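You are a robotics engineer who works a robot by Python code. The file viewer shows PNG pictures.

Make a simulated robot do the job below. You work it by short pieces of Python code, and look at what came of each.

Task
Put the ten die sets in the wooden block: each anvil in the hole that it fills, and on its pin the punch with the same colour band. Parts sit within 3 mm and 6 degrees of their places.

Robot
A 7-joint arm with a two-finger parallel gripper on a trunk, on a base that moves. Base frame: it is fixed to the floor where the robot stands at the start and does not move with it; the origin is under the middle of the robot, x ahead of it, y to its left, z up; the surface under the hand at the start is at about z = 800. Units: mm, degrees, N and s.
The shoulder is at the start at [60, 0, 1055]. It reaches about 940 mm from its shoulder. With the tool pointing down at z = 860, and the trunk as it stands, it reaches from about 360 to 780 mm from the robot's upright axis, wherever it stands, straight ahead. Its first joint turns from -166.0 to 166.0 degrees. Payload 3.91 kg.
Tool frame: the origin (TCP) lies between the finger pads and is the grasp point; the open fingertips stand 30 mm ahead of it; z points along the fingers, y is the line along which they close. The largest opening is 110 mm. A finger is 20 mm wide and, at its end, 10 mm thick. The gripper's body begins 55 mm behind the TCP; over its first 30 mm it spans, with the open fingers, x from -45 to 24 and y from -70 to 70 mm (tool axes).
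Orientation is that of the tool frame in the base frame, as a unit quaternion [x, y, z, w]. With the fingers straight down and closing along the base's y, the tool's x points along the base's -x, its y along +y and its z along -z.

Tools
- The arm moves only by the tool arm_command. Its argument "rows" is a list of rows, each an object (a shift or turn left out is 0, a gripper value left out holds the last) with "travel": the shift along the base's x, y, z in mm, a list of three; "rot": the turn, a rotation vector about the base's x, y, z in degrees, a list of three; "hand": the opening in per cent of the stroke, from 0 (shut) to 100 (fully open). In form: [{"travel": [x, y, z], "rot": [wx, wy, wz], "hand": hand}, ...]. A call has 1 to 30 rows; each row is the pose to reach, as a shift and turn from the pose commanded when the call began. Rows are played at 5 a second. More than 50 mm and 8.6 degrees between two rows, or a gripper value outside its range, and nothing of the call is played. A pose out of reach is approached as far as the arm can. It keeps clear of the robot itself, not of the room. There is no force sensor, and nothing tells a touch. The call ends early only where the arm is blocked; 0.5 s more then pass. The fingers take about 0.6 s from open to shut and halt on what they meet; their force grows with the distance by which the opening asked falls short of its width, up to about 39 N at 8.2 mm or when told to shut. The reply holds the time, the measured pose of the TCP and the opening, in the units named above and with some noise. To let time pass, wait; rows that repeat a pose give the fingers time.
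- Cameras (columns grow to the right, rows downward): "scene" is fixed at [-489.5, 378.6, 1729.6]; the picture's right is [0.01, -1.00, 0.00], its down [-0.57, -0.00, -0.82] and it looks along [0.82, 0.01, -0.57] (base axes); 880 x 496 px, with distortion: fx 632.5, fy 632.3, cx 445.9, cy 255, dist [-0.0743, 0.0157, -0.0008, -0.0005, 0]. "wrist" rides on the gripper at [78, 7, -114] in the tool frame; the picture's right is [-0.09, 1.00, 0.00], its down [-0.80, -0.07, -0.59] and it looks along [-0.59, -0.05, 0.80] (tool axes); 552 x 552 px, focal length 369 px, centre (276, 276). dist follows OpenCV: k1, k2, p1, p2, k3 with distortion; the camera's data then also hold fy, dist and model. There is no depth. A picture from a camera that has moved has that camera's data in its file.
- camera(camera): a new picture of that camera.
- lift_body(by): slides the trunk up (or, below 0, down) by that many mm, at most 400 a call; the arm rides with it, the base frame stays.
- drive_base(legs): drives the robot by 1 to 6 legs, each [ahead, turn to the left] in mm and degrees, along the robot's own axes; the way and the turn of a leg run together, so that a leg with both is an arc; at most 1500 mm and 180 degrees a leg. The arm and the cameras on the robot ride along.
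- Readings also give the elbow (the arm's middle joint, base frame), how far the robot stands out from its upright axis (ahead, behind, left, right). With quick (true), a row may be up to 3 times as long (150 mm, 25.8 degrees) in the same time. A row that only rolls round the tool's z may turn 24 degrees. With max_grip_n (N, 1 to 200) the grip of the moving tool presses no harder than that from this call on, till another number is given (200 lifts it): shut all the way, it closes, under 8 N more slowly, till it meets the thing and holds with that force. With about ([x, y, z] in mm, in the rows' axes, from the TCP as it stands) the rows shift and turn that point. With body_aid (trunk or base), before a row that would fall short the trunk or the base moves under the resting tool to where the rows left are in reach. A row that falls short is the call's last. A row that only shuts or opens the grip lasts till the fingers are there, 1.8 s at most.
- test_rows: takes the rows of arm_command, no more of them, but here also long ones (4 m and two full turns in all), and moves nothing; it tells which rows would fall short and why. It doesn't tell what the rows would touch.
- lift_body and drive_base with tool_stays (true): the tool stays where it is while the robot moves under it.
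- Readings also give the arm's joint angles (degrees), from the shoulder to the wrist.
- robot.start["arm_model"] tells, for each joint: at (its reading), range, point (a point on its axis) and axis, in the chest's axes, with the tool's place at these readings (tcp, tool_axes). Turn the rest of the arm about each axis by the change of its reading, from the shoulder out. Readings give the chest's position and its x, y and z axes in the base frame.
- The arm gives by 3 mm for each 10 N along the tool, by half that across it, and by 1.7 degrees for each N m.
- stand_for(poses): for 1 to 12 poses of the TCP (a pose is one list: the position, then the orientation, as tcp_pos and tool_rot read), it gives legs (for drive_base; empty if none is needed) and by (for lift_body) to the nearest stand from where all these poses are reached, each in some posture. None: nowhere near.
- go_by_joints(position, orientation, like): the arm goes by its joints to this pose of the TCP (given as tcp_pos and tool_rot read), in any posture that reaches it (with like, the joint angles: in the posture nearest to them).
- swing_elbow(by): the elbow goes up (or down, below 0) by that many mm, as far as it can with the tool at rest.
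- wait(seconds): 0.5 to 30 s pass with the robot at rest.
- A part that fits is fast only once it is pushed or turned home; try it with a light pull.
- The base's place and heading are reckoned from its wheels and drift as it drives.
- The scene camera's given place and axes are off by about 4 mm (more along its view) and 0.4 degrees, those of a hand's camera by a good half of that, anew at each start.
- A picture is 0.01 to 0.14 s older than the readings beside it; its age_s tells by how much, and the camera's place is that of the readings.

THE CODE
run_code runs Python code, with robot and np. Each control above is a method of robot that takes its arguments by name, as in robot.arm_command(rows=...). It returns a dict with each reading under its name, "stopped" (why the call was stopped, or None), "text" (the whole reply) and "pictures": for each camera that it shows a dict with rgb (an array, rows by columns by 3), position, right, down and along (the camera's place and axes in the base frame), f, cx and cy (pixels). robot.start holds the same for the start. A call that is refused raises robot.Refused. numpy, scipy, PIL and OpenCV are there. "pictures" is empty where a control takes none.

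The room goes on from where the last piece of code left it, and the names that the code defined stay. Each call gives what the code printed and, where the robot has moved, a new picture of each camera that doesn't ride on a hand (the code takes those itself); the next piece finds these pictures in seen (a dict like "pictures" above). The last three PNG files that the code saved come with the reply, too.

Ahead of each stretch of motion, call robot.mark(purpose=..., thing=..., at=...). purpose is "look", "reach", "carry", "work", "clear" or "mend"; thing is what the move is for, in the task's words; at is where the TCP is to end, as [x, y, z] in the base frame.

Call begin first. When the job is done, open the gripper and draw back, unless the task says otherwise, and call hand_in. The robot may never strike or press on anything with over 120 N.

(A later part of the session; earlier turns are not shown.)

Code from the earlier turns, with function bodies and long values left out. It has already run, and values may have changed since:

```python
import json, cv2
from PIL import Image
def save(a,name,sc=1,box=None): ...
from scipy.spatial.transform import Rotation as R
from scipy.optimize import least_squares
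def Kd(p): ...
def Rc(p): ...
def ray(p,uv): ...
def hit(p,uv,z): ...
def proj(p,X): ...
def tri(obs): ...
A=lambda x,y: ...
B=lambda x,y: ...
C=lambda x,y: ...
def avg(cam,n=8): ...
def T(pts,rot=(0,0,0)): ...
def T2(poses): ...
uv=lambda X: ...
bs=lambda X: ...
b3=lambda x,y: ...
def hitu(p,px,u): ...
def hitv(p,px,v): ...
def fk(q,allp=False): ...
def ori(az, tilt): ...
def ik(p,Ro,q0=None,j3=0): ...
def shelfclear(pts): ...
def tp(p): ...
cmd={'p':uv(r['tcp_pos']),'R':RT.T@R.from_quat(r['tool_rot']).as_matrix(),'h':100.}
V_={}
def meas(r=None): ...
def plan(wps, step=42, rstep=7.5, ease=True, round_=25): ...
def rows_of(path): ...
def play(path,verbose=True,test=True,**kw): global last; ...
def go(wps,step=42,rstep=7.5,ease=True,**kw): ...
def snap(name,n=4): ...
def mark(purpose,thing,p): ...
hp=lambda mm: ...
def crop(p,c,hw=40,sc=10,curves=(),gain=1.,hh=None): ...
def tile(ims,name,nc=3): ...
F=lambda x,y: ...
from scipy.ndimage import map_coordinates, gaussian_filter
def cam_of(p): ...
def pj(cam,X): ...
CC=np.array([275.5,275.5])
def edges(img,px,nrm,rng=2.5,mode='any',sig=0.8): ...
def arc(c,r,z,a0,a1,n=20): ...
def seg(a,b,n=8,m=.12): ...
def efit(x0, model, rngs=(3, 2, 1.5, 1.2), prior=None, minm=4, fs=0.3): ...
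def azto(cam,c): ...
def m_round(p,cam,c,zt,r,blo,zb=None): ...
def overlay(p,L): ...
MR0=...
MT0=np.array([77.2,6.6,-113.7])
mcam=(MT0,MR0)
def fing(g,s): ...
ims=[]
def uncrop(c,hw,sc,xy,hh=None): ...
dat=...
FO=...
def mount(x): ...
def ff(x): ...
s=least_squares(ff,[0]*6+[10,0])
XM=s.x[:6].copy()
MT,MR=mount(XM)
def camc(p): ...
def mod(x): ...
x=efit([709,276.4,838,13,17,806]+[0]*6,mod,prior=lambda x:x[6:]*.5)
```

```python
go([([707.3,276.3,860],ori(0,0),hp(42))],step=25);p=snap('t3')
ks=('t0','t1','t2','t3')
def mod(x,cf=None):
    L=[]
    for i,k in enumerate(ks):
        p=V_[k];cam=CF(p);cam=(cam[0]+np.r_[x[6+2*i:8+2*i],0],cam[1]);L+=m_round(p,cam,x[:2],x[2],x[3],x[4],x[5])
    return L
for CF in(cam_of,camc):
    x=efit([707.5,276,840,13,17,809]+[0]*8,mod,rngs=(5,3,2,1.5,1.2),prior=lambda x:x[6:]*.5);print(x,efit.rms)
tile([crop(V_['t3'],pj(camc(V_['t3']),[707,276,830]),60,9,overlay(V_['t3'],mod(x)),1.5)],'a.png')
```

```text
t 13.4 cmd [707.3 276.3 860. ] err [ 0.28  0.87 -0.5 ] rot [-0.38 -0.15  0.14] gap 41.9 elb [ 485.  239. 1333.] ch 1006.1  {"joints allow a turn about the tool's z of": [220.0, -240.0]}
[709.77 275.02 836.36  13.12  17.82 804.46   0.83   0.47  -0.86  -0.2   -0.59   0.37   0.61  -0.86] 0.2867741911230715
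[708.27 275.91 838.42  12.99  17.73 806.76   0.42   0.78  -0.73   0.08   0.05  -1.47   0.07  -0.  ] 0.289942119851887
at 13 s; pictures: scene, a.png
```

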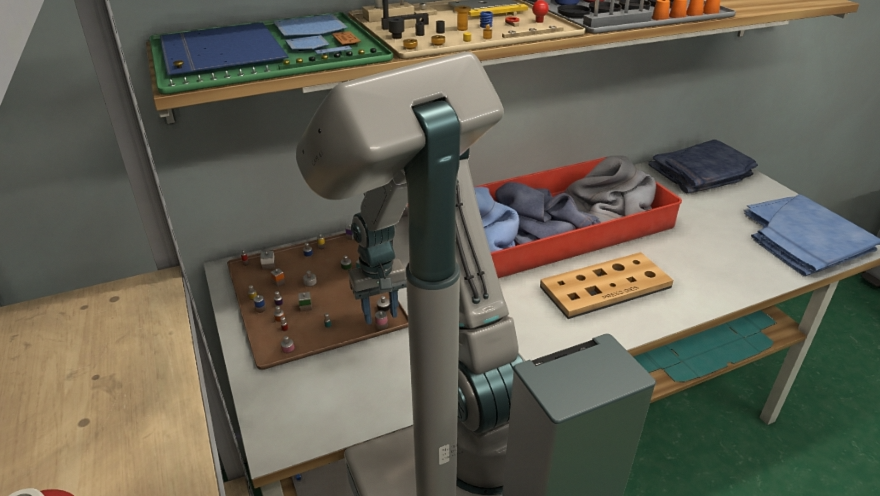

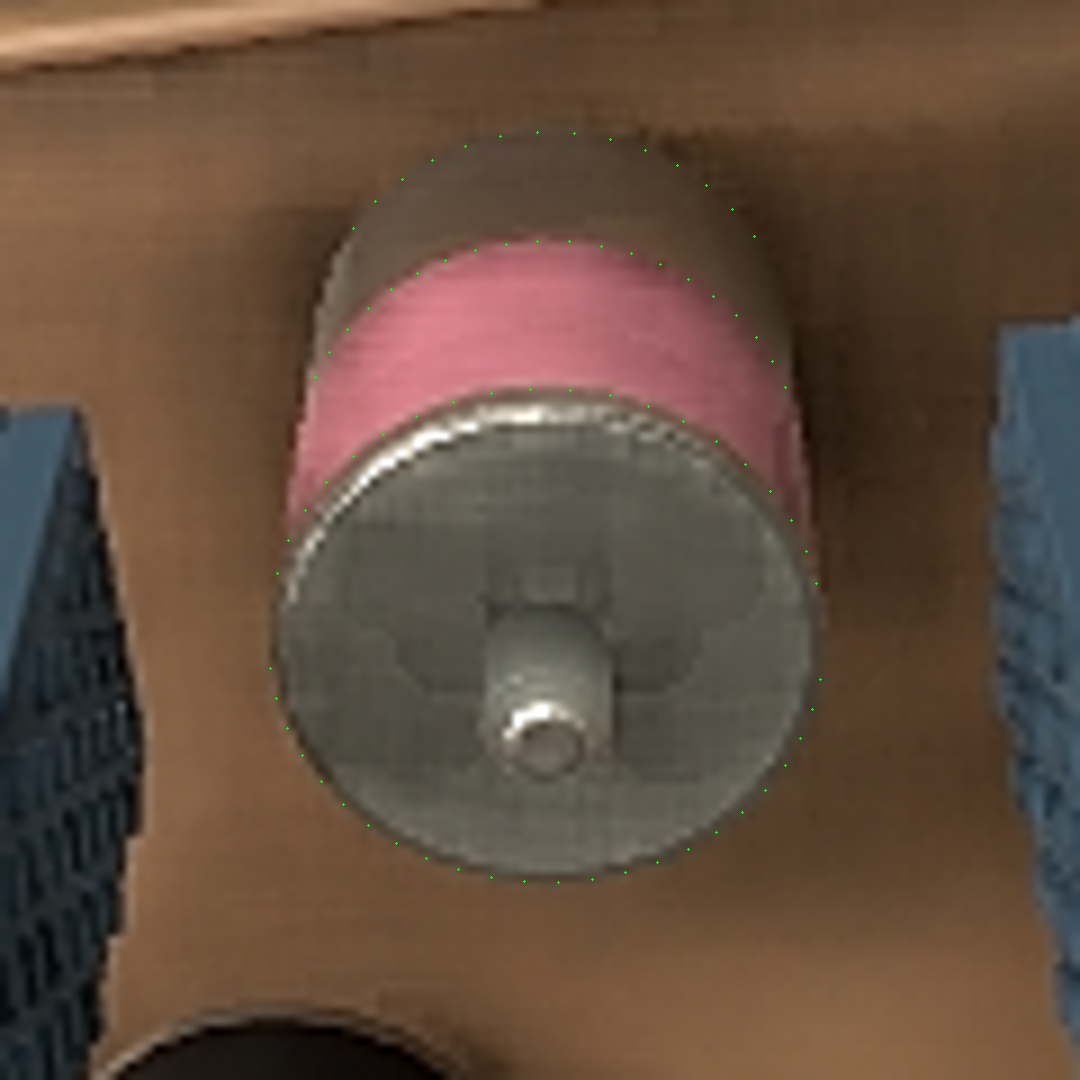

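```python
def grip(p=None,**kw):
    path=[]
    if p is not None: path.append((np.array(p,float),cmd['R'],cmd['h']))
    pp=cmd['p'] if p is None else np.array(p,float)
    path.append((pp,cmd['R'],0.));return play(path,**kw)
grip([708.2,276.0,857]);p=snap('g_pink')
mark('carry','pink anvil',[603,-378,857])
go([([708,276,925],None),([670,80,960],None),([600,-220,960],None)]);p=snap('b0')
save(p['rgb'],'a.png',2.5,(0,0,552,345))
tile([crop(V_[k],pj((MT,MR),[0,0,25]),60,6,(),1.5) for k in('g_pink','b0')],'b.png')
```

```text
t 14.1 cmd [708.2 276.  857. ] err [0.03 1.65 0.3 ] rot [-0.27 -0.18  0.14] gap 24.7 elb [ 483.  238. 1331.] ch 1006.1  {"joints allow a turn about the tool's z of": [220.0, -240.0]}
t 17.6 cmd [ 600. -220.  960.] err [-0.03 -0.2   1.  ] rot [ 0.11 -0.02  0.02] gap 24.7 elb [ 438.   54. 1315.] ch 1006.1  {"joints allow a turn about the tool's z of": [270.0, -160.0]}
at 18 s; pictures: scene, a.png, b.png
```

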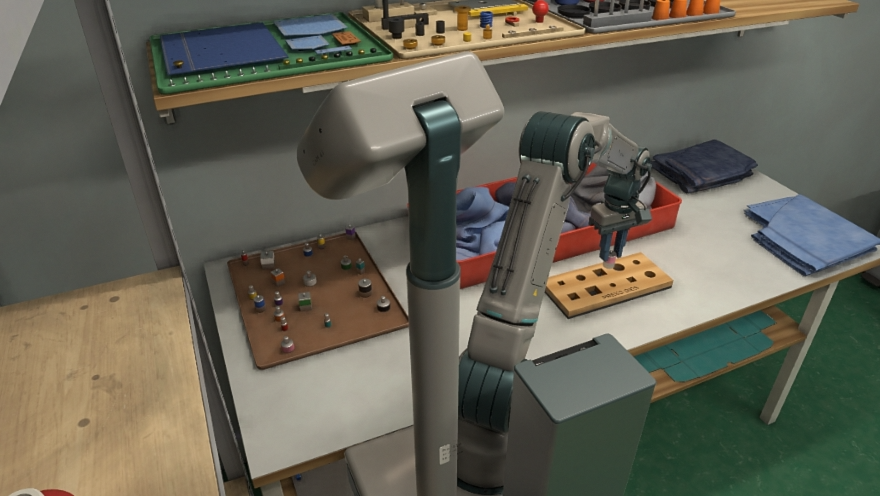

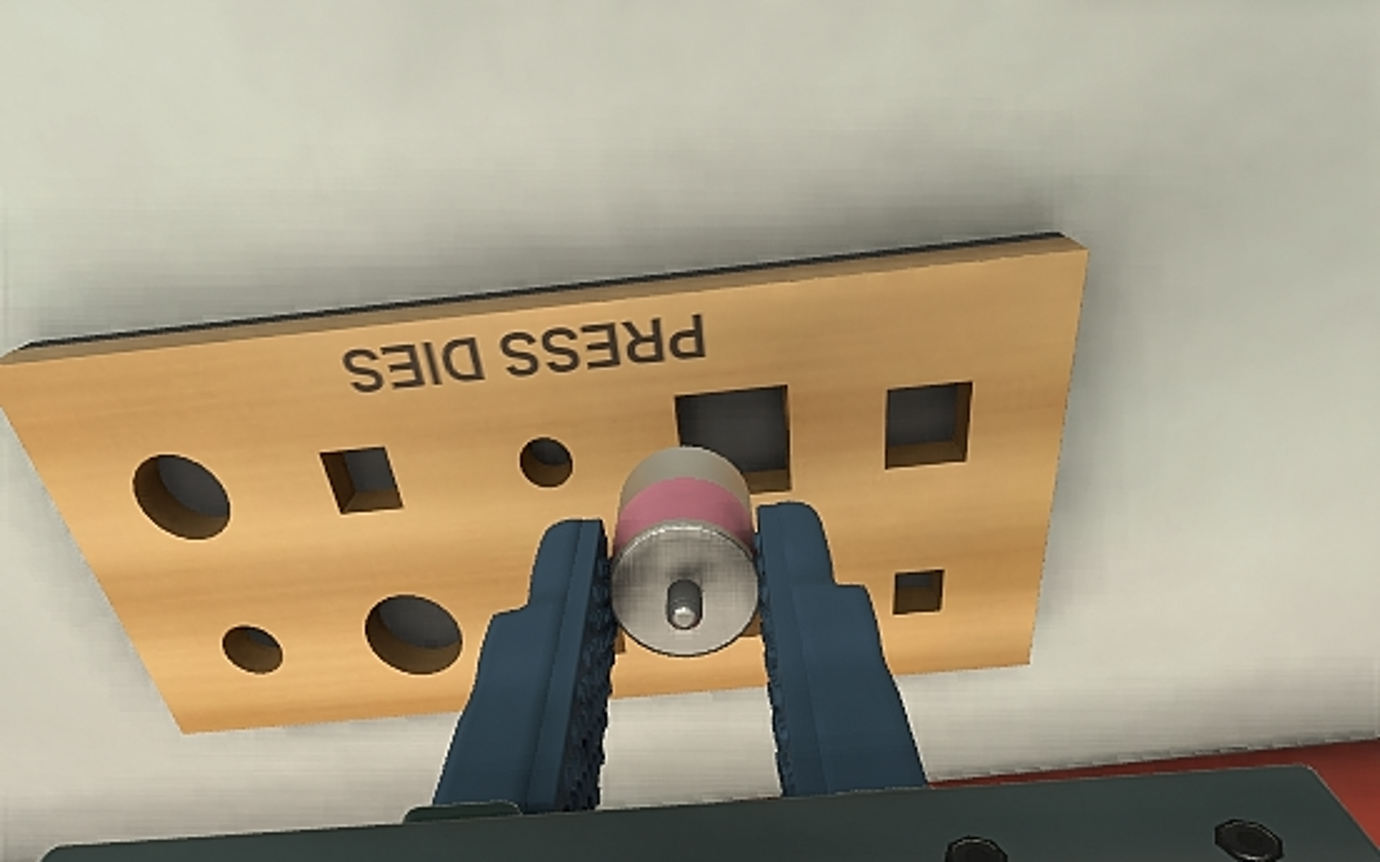

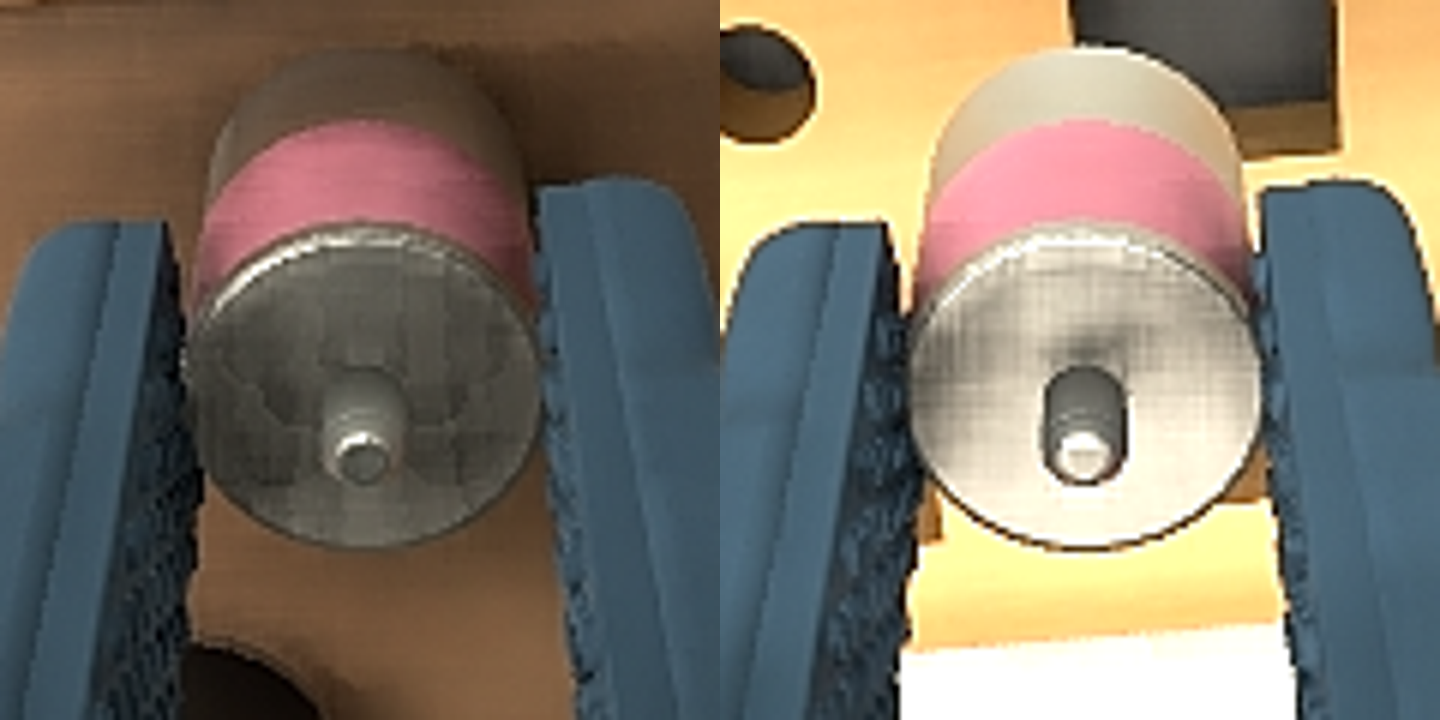

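```python
def hitc(cam,px,z):
    px=np.atleast_2d(px);d=np.c_[(px-CC)/369.1,np.ones(len(px))]@cam[1].T;return cam[0]+d*((z-cam[0][2])/d[:,2])[:,None]
p=V_['b0']
hpx={'n1':(928,425),'n2':(734,440),'n3':(546,462),'n4':(361,481),'n5':(181,496),'f1':(918,592),'f4':(413,634),'f5':(252,649),'cNL':(1088,250),'cFL':(1029,663),'cFR':(184,733)}
for k,v in hpx.items(): print(k,hitc(camc(p),F(*v),825))
c=hitc(camc(p),F(181,496),825)[0]
go([([c[0],c[1]+35,910],None)]);p=snap('b1')
save(p['rgb'],'a.png',2.5,(0,0,552,345))
```

```text
n1 [[ 619.9  -155.05  825.  ]]
n2 [[ 619.56 -208.56  825.  ]]
n3 [[ 621.4  -261.88  825.  ]]
n4 [[ 622.47 -315.74  825.  ]]
n5 [[ 622.49 -369.11  825.  ]]
f1 [[ 673.18 -154.67  825.  ]]
f4 [[ 674.91 -314.71  825.  ]]
f5 [[ 676.1  -368.25  825.  ]]
cNL [[ 578.58 -118.59  825.  ]]
cFL [[ 703.28 -116.98  825.  ]]
cFR [[ 708.13 -404.68  825.  ]]
t 19.0 cmd [ 622.49 -334.11  910.  ] err [-0.9  -0.31 -0.1 ] rot [0.   0.   0.02] gap 24.7 elb [ 470.  -35. 1224.] ch 1006.1  {"joints allow a turn about the tool's z of": [260.0, -130.0]}
at 19 s; pictures: scene, a.png
```

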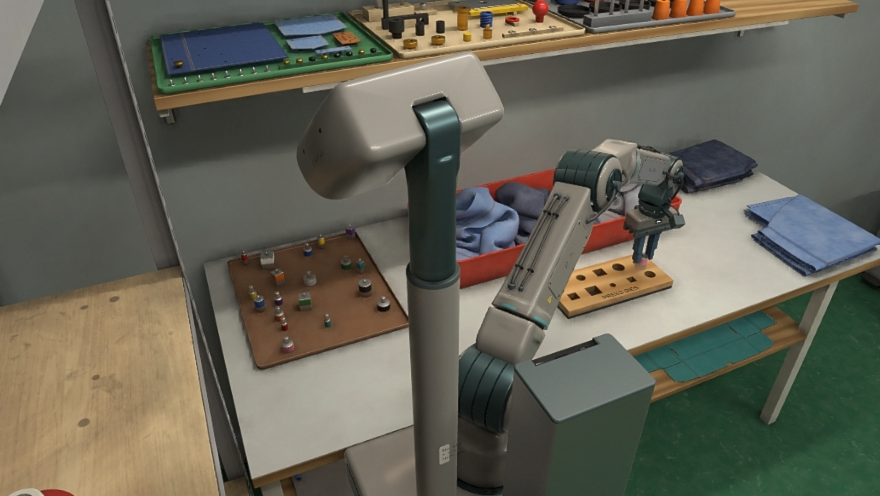

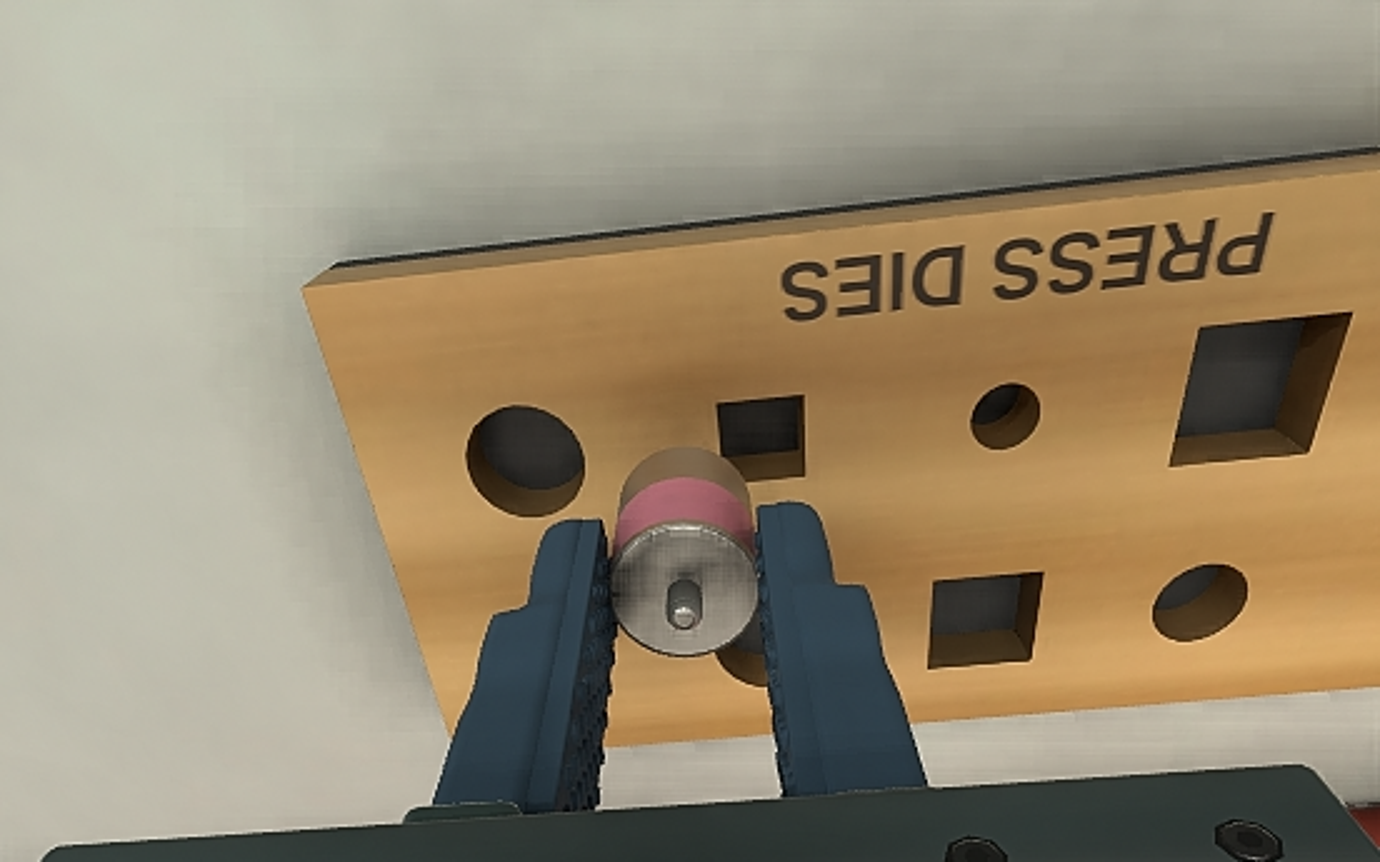

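```python
def hull(m,px,val=255):
    cv2.fillConvexPoly(m,cv2.convexHull(np.round(px).astype(np.int32)),val)
def boxpts(xs,ys,zs): return np.array([[a,b,c] for a in xs for b in ys for c in zs],float)
def gripmask(g):
    m=np.zeros((552,552),np.uint8);mc=(MT,MR)
    cv2.fillConvexPoly(m,np.array([[0,336],[160,326],[160,318],[530,302],[552,302],[552,552],[0,552]],np.int32),255)
    for s in(-1,1):
        hull(m,pj(mc,boxpts((-10,10),(s*(g/2-.3),s*(g/2+11.5)),(30,-5))))
        hull(m,pj(mc,boxpts((-11,11),(s*(g/2-.3),s*(g/2+18)),(3,-50))))
    return m
def cylpts(c,r,z0,z1): return np.vstack([arc(c,r,z0,0,360,25)[0],arc(c,r,z1,0,360,25)[0]])
def setmask(p,extra=(),dil=3):
    m=gripmask(p['gap'])
    for px in extra: hull(m,px)
    p['mask']=cv2.dilate(m,np.ones((2*dil+1,2*dil+1),np.uint8))
HN=['n1','n2','n3','n4','n5','f1','f2','f3','f4','f5'];HSQ=dict(zip(HN,[1,1,0,1,0,1,0,1,0,0]))
def rz(a): return R.from_euler('z',a,degrees=True).as_matrix()
def holec(b,h):  # b: u,v,z,yaw,pitch_v,pitch_u
    return np.array(b[:3])+rz(b[3])@np.array([(-.5 if h[0]=='n' else .5)*b[5],(3-int(h[1]))*b[4],0])
def sqpts(c,s,yaw): return [np.array(c)+rz(yaw)@np.array([a*s/2,b*s/2,0]) for a,b in((1,1),(-1,1),(-1,-1),(1,-1))]
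def m_block(p,cam,b,sz,ol,holes=HN):
    L=[]
    for h in holes:
        c=holec(b,h);s=sz[HN.index(h)]
        if HSQ[h]:
            q=sqpts(c,s,b[3]);X=[seg(q[i],q[(i+1)%4],7) for i in range(4)];L.append((p,cam,np.vstack([x[0] for x in X]),np.vstack([x[1] for x in X]),'any'))
        else: L.append((p,cam,*arc(c,s/2,c[2],0,347,28),'any'))
    q=[np.array(b[:3])+rz(b[3])@np.array([x,y,0]) for x,y in((ol[1],ol[2]),(-ol[0],ol[2]),(-ol[0],-ol[2]),(ol[1],-ol[2]))]
    for i in range(4): L.append((p,cam,*seg(q[i],q[(i+1)%4],24 if i%2 else 12,.03),'any'))
    return L
def dcam(cam,d,piv): 
    Rd=R.from_rotvec(d[3:6],degrees=True).as_matrix();return (piv+Rd@(cam[0]-piv)+d[:3],Rd@cam[1])
for k in('b0','b1'): setmask(V_[k],[pj((MT,MR),cylpts((0,0),13.5,10,52))])
ks=('b0','b1')
def mod(x):
    L=[]
    for i,k in enumerate(ks):
        p=V_[k];L+=m_block(p,dcam(camc(p),x[19+6*i:25+6*i],p['cmd']['p']),x[:6],x[6:16],x[16:19])
    return L
x0=[647.9,-261.6,825,0.75,53.5,53.5]+[23,31,15,19,27,15,23,27,31,19]+[68,57,143.5]+[0]*12
pri=lambda x:(x[19:].reshape(-1,6)/np.array([.7,.7,.7,.2,.2,.2])*.3)
x=efit(x0,mod,rngs=(7,5,3,2,1.5),prior=pri);print(x[:6],x[6:16],x[16:19],x[19:].reshape(-1,6),efit.rms,efit.n)
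def full(p,L,name,sc=2.5):
    a=np.array(Image.fromarray(np.clip(p['rgb'][:345],0,255).astype(np.uint8)).resize((int(552*sc),int(345*sc)),Image.BICUBIC))
    for cu in overlay(p,L):
        for x_,y_ in cu:
            if 0<=x_<551 and 0<=y_<551:
                cv2.circle(a,(int(round((x_+.5)*sc-.5)),int(round((y_+.5)*sc-.5))),1,(255,0,0) if 'mask' in p and p['mask'][int(y_+.5),int(x_+.5)] else (0,255,0),-1)
    if name: Image.fromarray(a).save(name)
    return a
full(V_['b0'],mod(x),'a.png');full(V_['b1'],mod(x),'b.png');
```

```text
[ 651.35 -261.88  820.91    0.79   54.35   54.36] [23.27 31.3  15.16 19.3  27.2  15.07 23.12 27.33 31.06 19.02] [ 73.77  59.29 146.85] [[ 0.48 -0.06  0.33  0.24 -0.1   0.04]
 [-0.48  0.06 -0.33  0.18 -0.34  0.03]] 0.27566362380221787 448
at 19 s; pictures: a.png, b.png
```

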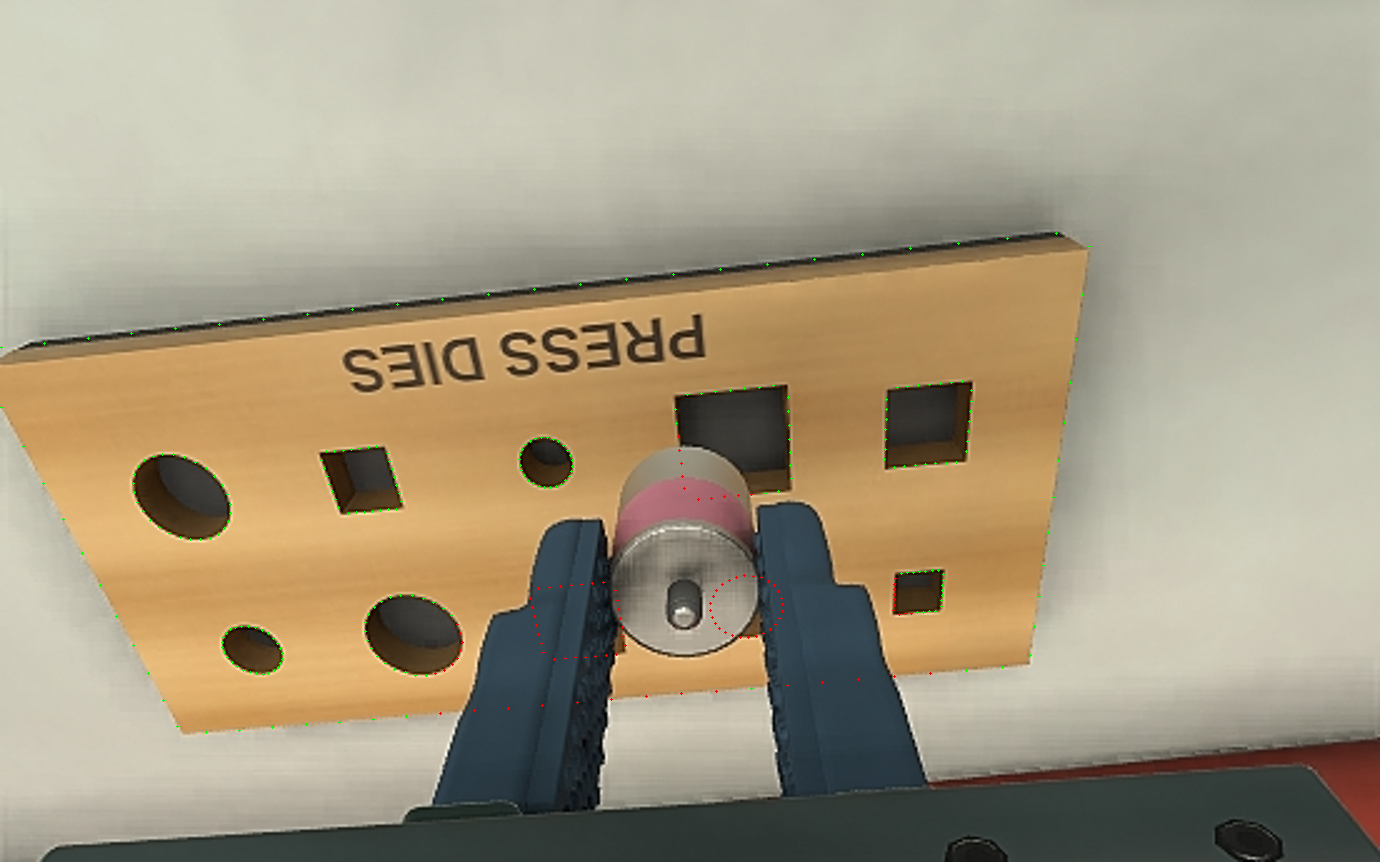

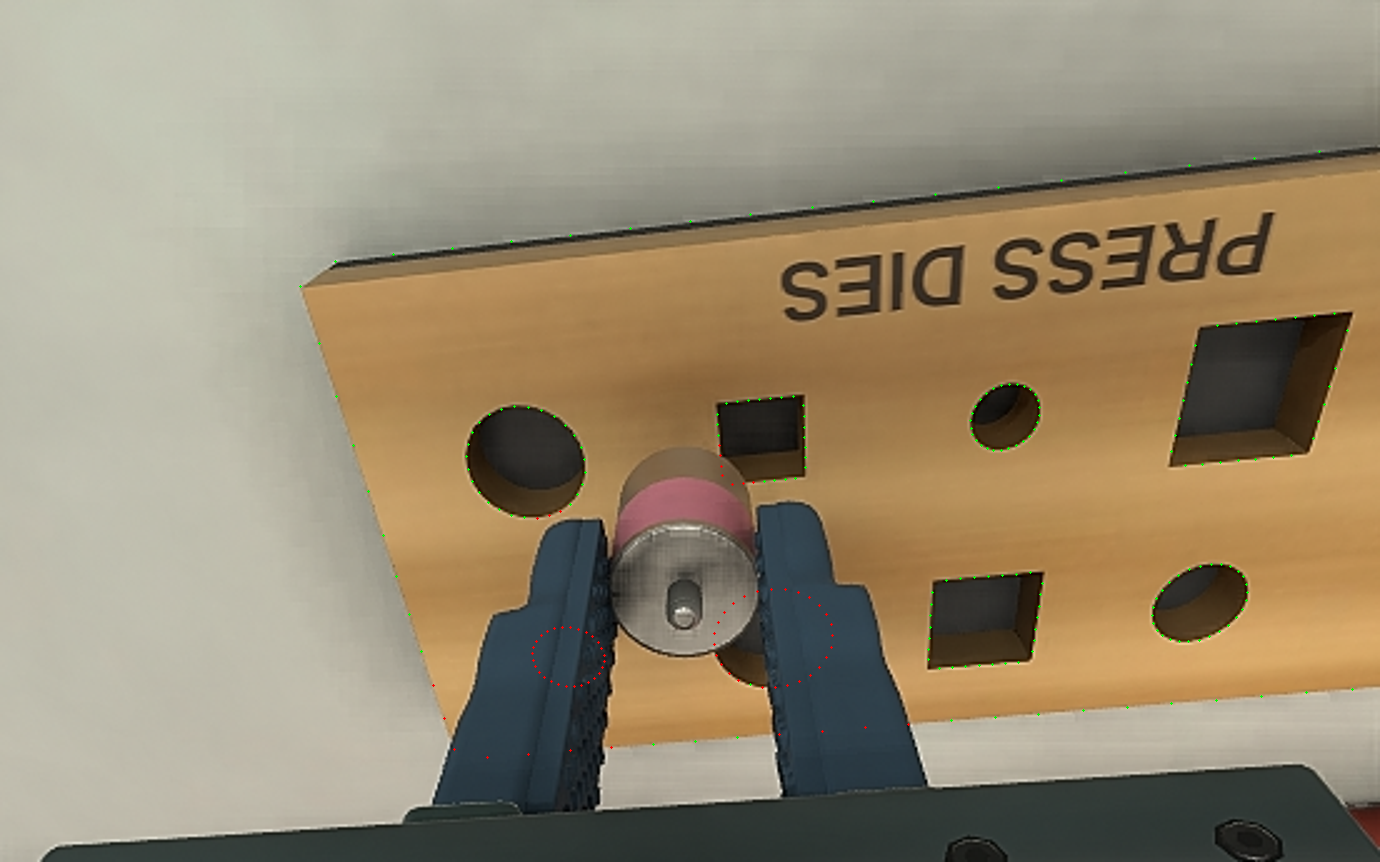

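```python
x0=np.r_[650.3,-261.8,822.5,.79,54,54,[23,31,15,19,27,15,23,27,31,19],69.5,59,146,np.zeros(12)]
pri=lambda x:np.r_[(x[19:].reshape(-1,6)/np.array([.7,.7,.7,.2,.2,.2])*.3).ravel(),(x[4:6]-54)*100]
x=efit(x0,mod,rngs=(3,2,1.5,1.2),prior=pri);print(x[:6],x[6:16],x[16:19],x[19:].reshape(-1,6),efit.rms,efit.n)
BL=x[:6].copy();SZ=x[6:16].copy();OL=x[16:19].copy();xb=x.copy()
cams={k:dcam(camc(V_[k]),x[19+6*i:25+6*i],V_[k]['cmd']['p']) for i,k in enumerate(ks)}
def md(y):
    L=[]
    for k in ks:
        p=V_[k];cam=cams[k]
        for h in('n5','n3'):
            c=holec(BL,h);a=azto(cam,c);L.append((p,cam,*arc(c,SZ[HN.index(h)]/2,c[2]-y[0],a+130,a+230,12),'any'))
        c=holec(BL,'n2');q=sqpts(c-[0,0,y[0]],31,BL[3]);L.append((p,cam,*seg(q[3],q[0]),'any'))
        q=[BL[:3]+rz(BL[3])@np.array([-OL[0],yy,-y[1]]) for yy in(-146,146)];L.append((p,cam,*seg(q[0],q[1],20),'any'))
    return L
y=efit([15,20],md,rngs=(2.5,2,1.5));print('depth, thickness',y,efit.rms)
full(V_['b1'],mod(xb)+md(y),'a.png')
# the anvil in the hand: frame = tool frame turned upright
def handcam(R0): return (R0@MT,R0@MR)
hc=handcam(ori(0,0))
for k in('g_pink','b0','b1'):
    p=dict(V_[k]);p['mask']=gripmask(p['gap']-1)
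    def mh(y):
        a=azto(hc,y[:2]);return [(p,hc,*arc(y[:2],13,y[2]-y[3],a+110,a+250,24),'any'),(p,hc,*arc(y[:2],13,y[2]-y[4],a-65,a+65,20),'chroma'),(p,hc,*arc(y[:2],13,y[2]-y[5],a-60,a+60,20),'any'),(p,hc,*arc(y[:2],13,y[2]-1.5,a-70,a+70,20),'chroma')]
    y=efit([0,0,-19,.4,17.7,31.7],mh);print(k,y,efit.rms)
tile([crop(p,pj(hc,[0,0,-28]),55,10,overlay(p,mh(y)),1.1)],'b.png')
```

```text
[ 650.65 -261.86  822.45    0.73   54.     54.  ] [23.14 31.12 15.05 19.15 26.98 15.07 22.96 27.13 30.91 18.92] [ 68.9   58.88 145.93] [[ 0.25 -0.39  0.28  0.26 -0.21  0.  ]
 [-0.25  0.39 -0.28  0.26 -0.26  0.03]] 0.14720937603288162 451
depth, thickness [15.62 23.1 ] 0.22696317676469613
g_pink [  2.61  -0.33 -24.54  -0.03  18.08  32.97] 0.24526469296626283
b0 [  2.05  -0.1  -23.44  -0.65  18.04  32.68] 0.3452382574706612
b1 [  1.57  -0.09 -22.32   0.7   18.04  32.46] 0.32224970380767226
at 19 s; pictures: a.png, b.png
```

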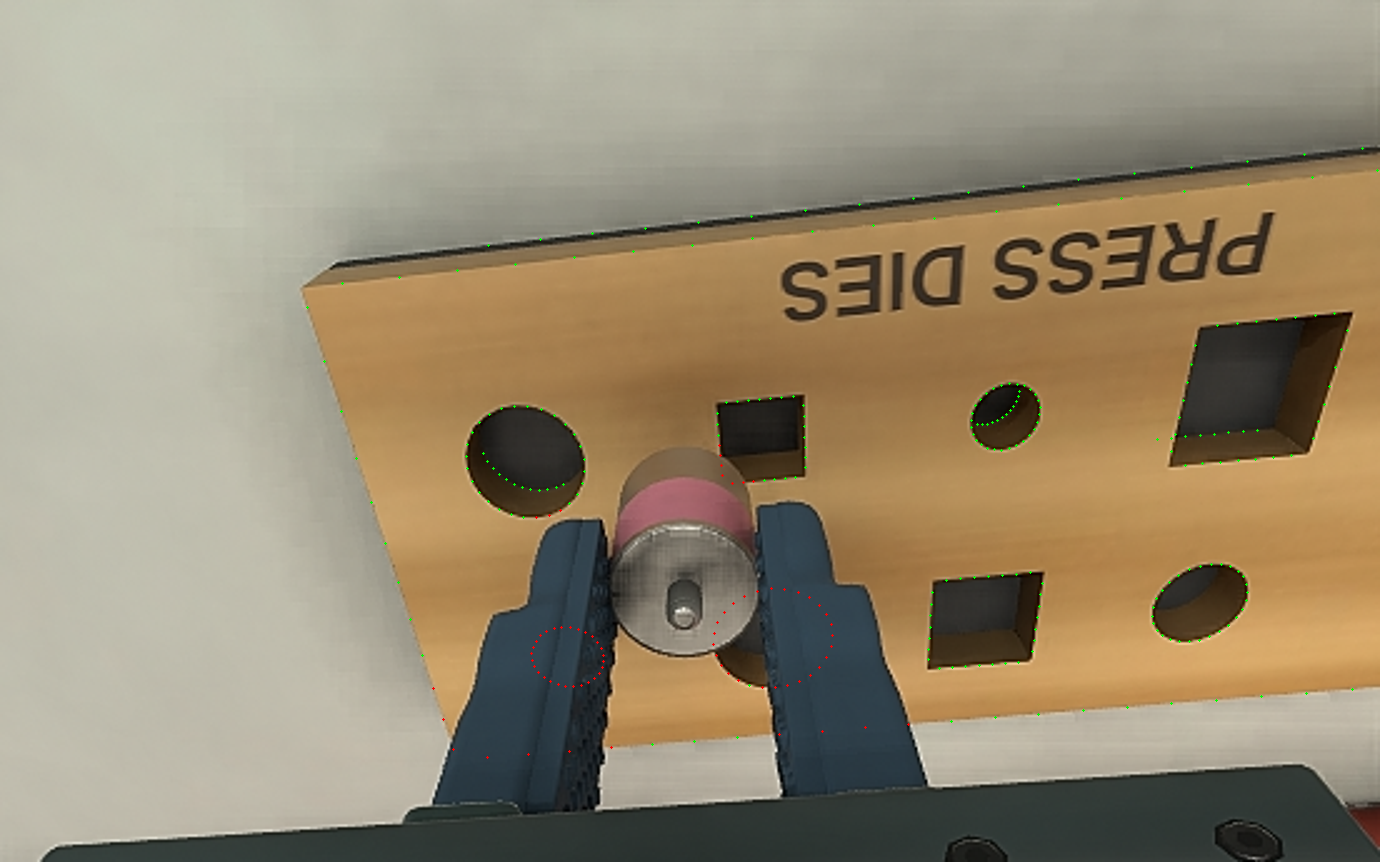

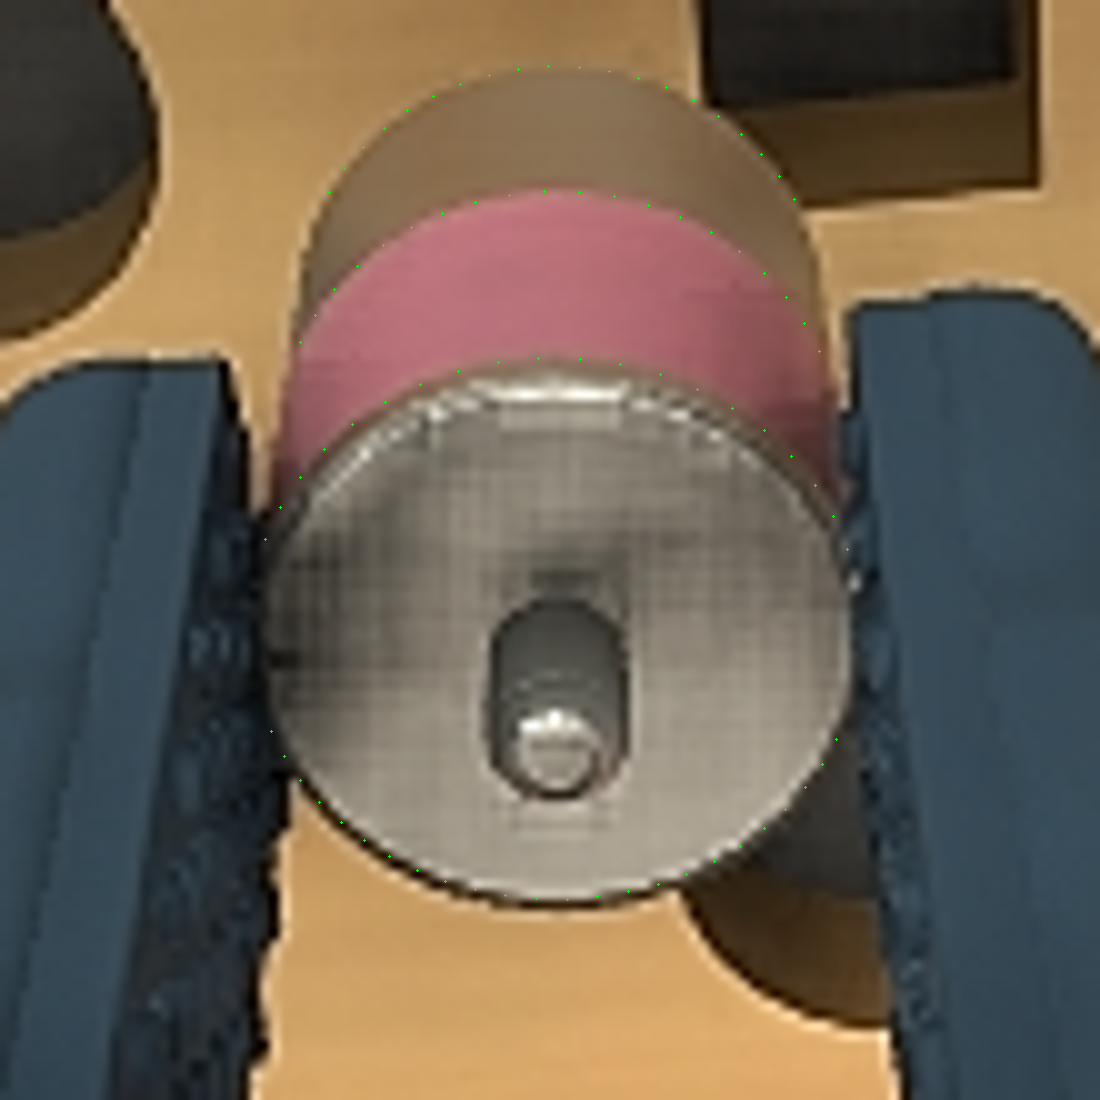

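```python
def toolpose(p):
    Rt=Rc(p)@MR0.T;pc=p['position']-Rt@MT0
    return .38*pc+.38*p['tcp'][0]+.24*p['cmd']['p'],Rt
for k in V_:
    p=V_[k];Rt=Rc(p)@MR0.T;print(k,p['position']-Rt@MT0-p['cmd']['p'],p['tcp'][0]-p['cmd']['p'],R.from_matrix(Rt@p['cmd']['R'].T).as_rotvec(degrees=True),R.from_matrix(p['tcp'][1]@p['cmd']['R'].T).as_rotvec(degrees=True))
    p['tool']=toolpose(p)
def camm(p,m=None,d=None):
    m=m or (MT,MR);t,Rt=p['tool'];c=(t+Rt@m[0],Rt@m[1])
    return c if d is None else dcam(c,d,t)
def sides(cam,c,r,z0,z1,n=6):
    a=azto(cam,c);D=np.hypot(*(cam[0][:2]-np.array(c[:2])));b=np.degrees(np.arccos(min(r/D,1)));X=[]
    for s in(-1,1):
        q=np.array(c[:2])+r*np.array([np.cos(np.radians(a+s*b)),np.sin(np.radians(a+s*b))]);X.append(seg([*q,z0],[*q,z1],n,0.02))
    return np.vstack([x[0] for x in X]),np.vstack([x[1] for x in X])
for k in('t0','t1','t2','t3'): setmask(V_[k],dil=2)
tk=('t0','t1','t2','t3');bk=('b0','b1');allk=tk+bk
# tray objects: u,v,r
TO={'Apink':(709,276,13),'Ablack':(832,277,15),'Pblack':(763,254,15),'Pteal':(754,384,7),'Ppink':(711,484,13),'Pred':(779,478,7),'Porange':(818,481,11)}
def quick(k,c,r,z,views):
    return [crop(V_[v],pj(camm(V_[v]),[*c,z]),30,6,[pj(camm(V_[v]),arc(c,r,zz,0,360,30)[0]) for zz in(803,819,835)],1.4) for v in views]
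ims=[]
for k,o in TO.items(): ims+=quick(k,o[:2],o[2],818,('t0','t1'))
tile(ims,'a.png',4)
```

```text
t0 [-0.68  0.23 -0.25] [0. 0. 0.] [0.17 0.03 0.03] [0. 0. 0.]
t1 [ 0.55  0.78 -0.6 ] [-0.4   0.47 -0.4 ] [ 0.05  0.14 -0.06] [0.05 0.22 0.02]
t2 [ 0.36 -0.91 -0.48] [ 0.56  0.32 -1.5 ] [-0.21 -0.14  0.08] [-0.27 -0.18  0.14]
t3 [-0.39  1.58 -1.46] [ 0.28  0.87 -0.5 ] [-0.09 -0.02  0.07] [-0.38 -0.15  0.14]
g_pink [-0.15  1.06  1.45] [0.03 1.65 0.3 ] [-0.24 -0.09 -0.  ] [-0.27 -0.18  0.14]
b0 [-0.9  -0.98  0.08] [-0.03 -0.2   1.  ] [ 0.03 -0.06 -0.01] [ 0.11 -0.02  0.02]
b1 [ 0.48 -0.15  0.73] [-0.9  -0.31 -0.1 ] [ 0.02 -0.1  -0.06] [0.   0.   0.02]
at 19 s; pictures: a.png
```

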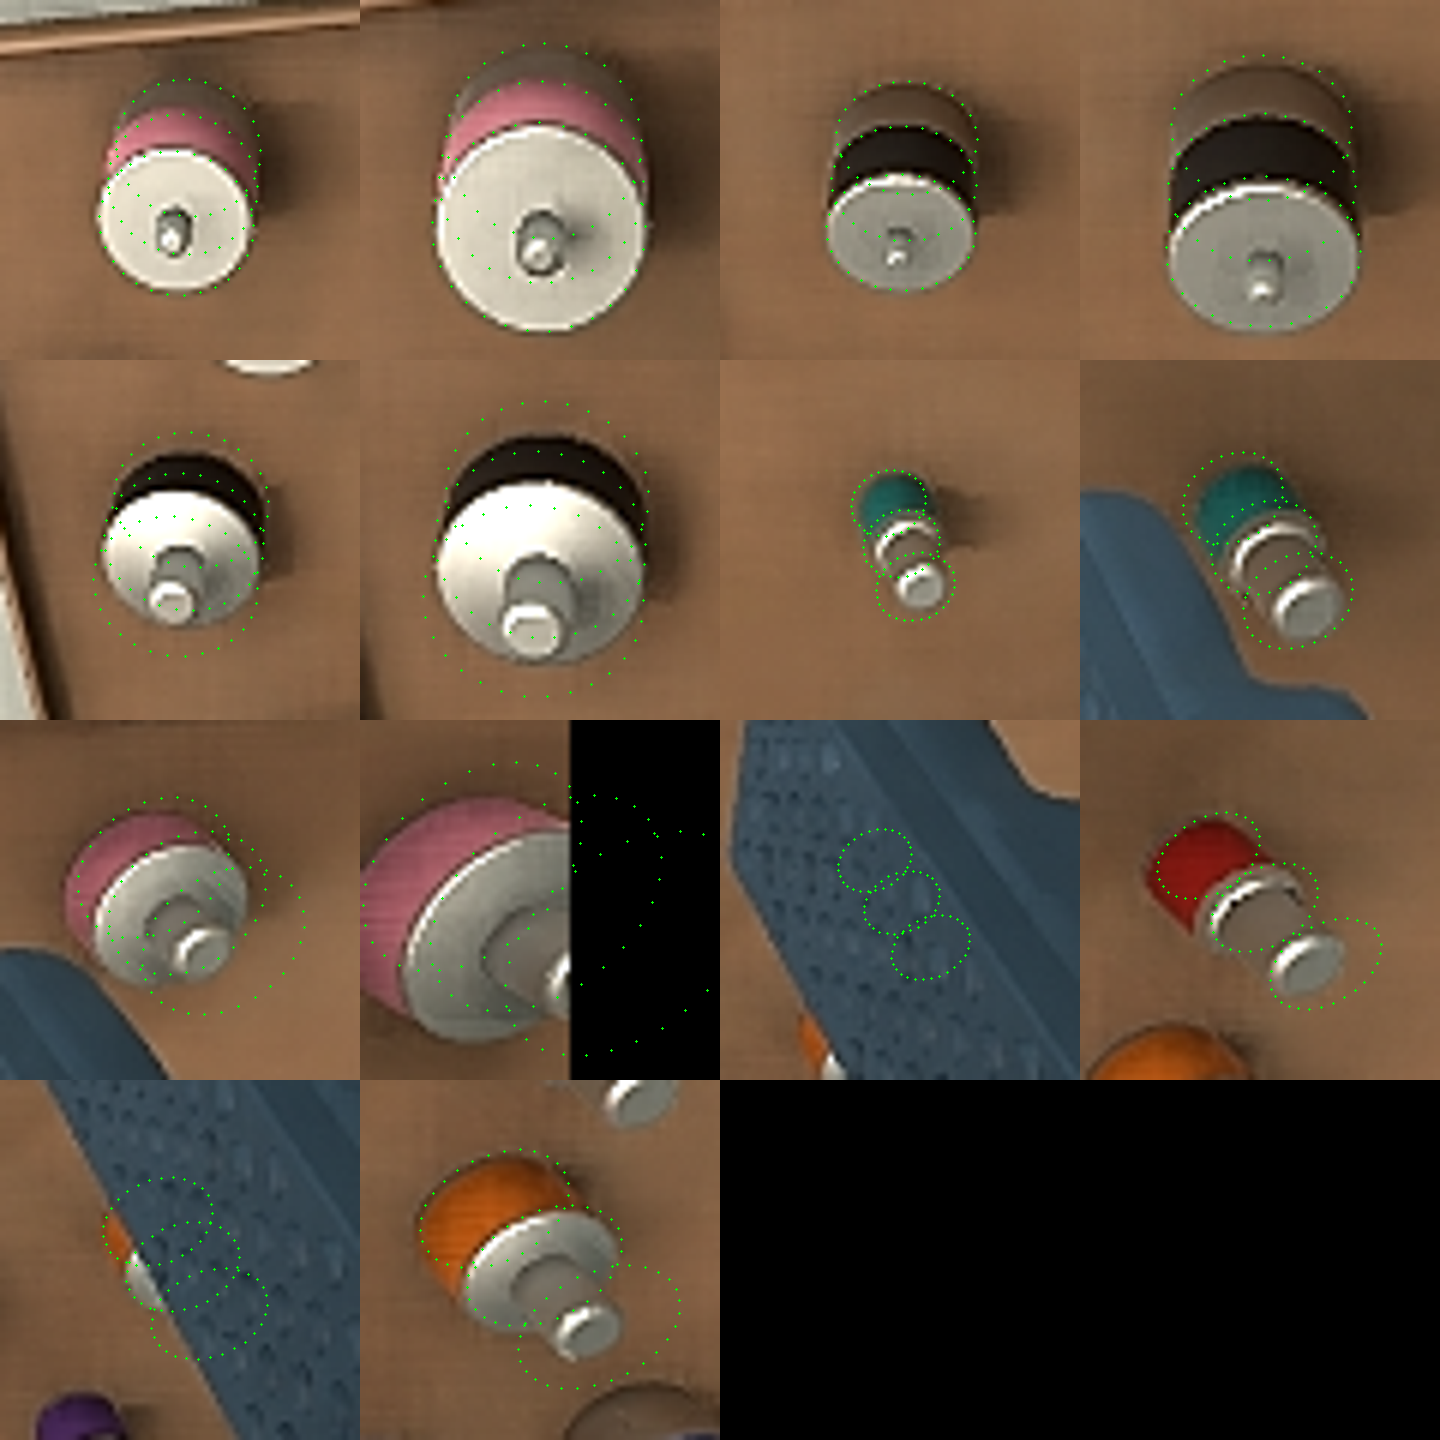

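```python
def m_punch(p,cam,c,z0,r,b0=0.5,b1=14.5,md='chroma'):
    a=azto(cam,c)
    return [(p,cam,*arc(c,r,z0+b0,a-75,a+75,16),'any'),(p,cam,*arc(c,r,z0+b1,a-70,a+70,16),md),(p,cam,*sides(cam,c,r,z0+2,z0+13,4),'any')]
def m_anv(p,cam,c,z0,r,a0=14.3,a1=30.7,H=31.8,md='chroma',bottom=True):
    a=azto(cam,c)
    L=[(p,cam,*arc(c,r,z0+a0,a-70,a+70,16),md),(p,cam,*arc(c,r,z0+a1,a-70,a+70,16),md),(p,cam,*sides(cam,c,r,z0+16,z0+29,4),'any'),(p,cam,*arc(c,r,z0+H,a+110,a+250,16),'any')]
    if bottom: L.append((p,cam,*arc(c,r,z0,a-60,a+60,12),'any'))
    return L
TO={'Apink':((709.5,275.5,13),tk),'Ablack':((833,277,15),tk[:2]),'Pblack':((765,254,14),tk[:3]),'Pteal':((754.5,384,6),tk[:3]),'Ppink':((712,481,13),tk[:2]),'Pred':((779,475.5,6.5),('t1',)),'Porange':((818.5,480,10.5),('t1',))}
def mobj(k,p,cam,c,r,z0,g):
    md='any' if 'black' in k else 'chroma'
    return m_anv(p,cam,c,z0,r,*g[:3],md=md) if k[0]=='A' else m_punch(p,cam,c,z0,r,*g[3:5],md=md)
G0=[14.3,30.7,31.8,.5,14.5];init=[]
for k,(o,vs) in TO.items():
    y=efit(o,lambda y:sum([mobj(k,V_[v],camm(V_[v]),y[:2],y[2],803,G0) for v in vs],[]),rngs=(4,3,2));print(k,y,efit.rms);init+=list(y)
nO=len(TO)
def unpack(x): return x[:6],x[6:8],x[8:14],x[14:24],x[24:27],x[27],x[28:33],x[33:33+3*nO].reshape(-1,3),x[33+3*nO:].reshape(-1,6)
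def modj(x):
    xm,fg,b,sz,ol,zf,g,ob,d=unpack(x);m=mount(xm);L=[]
    cs={k:camm(V_[k],m,d[i]) for i,k in enumerate(allk)}
    for k in bk: L+=m_block(V_[k],cs[k],b,sz,ol)
    for (k,(o,vs)),y in zip(TO.items(),ob):
        for v in vs: L+=mobj(k,V_[v],cs[v],y[:2],y[2],zf,g)
    return L
def prj(x):
    xm,fg,b,sz,ol,zf,g,ob,d=unpack(x)
    return .25*np.r_[ff(np.r_[xm,fg])*.7,(d/np.array([.4,.4,.4,.07,.07,.07])).ravel(),(b[4]-b[5])*100]
x0=np.r_[XM,9.65,.5,BL,SZ,OL,803,G0,init,np.zeros(6*len(allk))]
x=efit(x0,modj,rngs=(3,2,1.5),prior=prj)
for n,v in zip('xm,fg,b,sz,ol,zf,g,ob,d'.split(','),unpack(x)): print(n,v)
print(efit.rms);sd=np.sqrt(np.diag(np.linalg.inv(efit.J.T@efit.J)))*.25;print(sd[:33])
xj=x.copy();L=modj(x);m=mount(x[:6]);d=unpack(x)[-1]
ims=[]
for (k,(o,vs)) in TO.items():
    for v in vs[-2:]:
        ims.append(crop(V_[v],pj(camm(V_[v]),[*o[:2],817]),36,5,overlay(V_[v],L),1.4))
tile(ims,'a.png',4)
```

```text
Apink [709.27 276.63  12.89] 0.5151465347518943
Ablack [833.01 276.81  14.58] 0.49427505557539647
Pblack [767.61 253.64  14.23] 0.7567520628676458
Pteal [755.65 386.05   6.65] 0.7423138560396819
Ppink [714.75 482.09  13.04] 0.4620985737778931
Pred [780.   476.51   6.93] 0.3001092254720958
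Porange [818.84 480.52  10.61] 0.7280285536586876
xm [ 0.82  0.85  0.71 -0.18 -0.08 -0.12]
fg [9.64 0.53]
b [ 650.76 -262.25  821.97    0.81   54.2    54.2 ]
sz [23.23 31.24 15.11 19.22 27.08 15.13 23.04 27.23 31.03 18.99]
ol [ 69.16  59.1  146.47]
zf 806.1298705439506
g [14.48 30.98 31.94 -1.14 13.57]
ob [[707.86 276.88  12.62]
 [831.19 277.95  14.54]
 [767.   254.25  14.49]
 [754.85 385.98   6.85]
 [713.75 482.08  12.82]
 [778.74 476.84   6.93]
 [817.26 480.7   10.39]]
d [[ 0.1   0.17 -0.14 -0.07 -0.09 -0.03]
 [-0.57 -0.01  0.23  0.   -0.01  0.07]
 [-0.08 -0.21 -0.05  0.03  0.17 -0.02]
 [ 0.53  0.04 -0.02 -0.02  0.06  0.  ]
 [ 0.22 -0.07  0.28  0.02 -0.03 -0.03]
 [-0.22  0.07 -0.28  0.02 -0.03  0.04]]
0.26587197515785094
[0.51 0.24 0.88 0.05 0.06 0.12 0.13 0.26 0.82 0.32 1.44 0.13 0.26 0.26 0.14 0.16 0.09 0.11 0.14 0.14 0.13 0.15 0.18 0.13 0.33 0.29 0.7  1.32 0.16 0.19 0.25 0.9  0.88]
at 19 s; pictures: a.png
```

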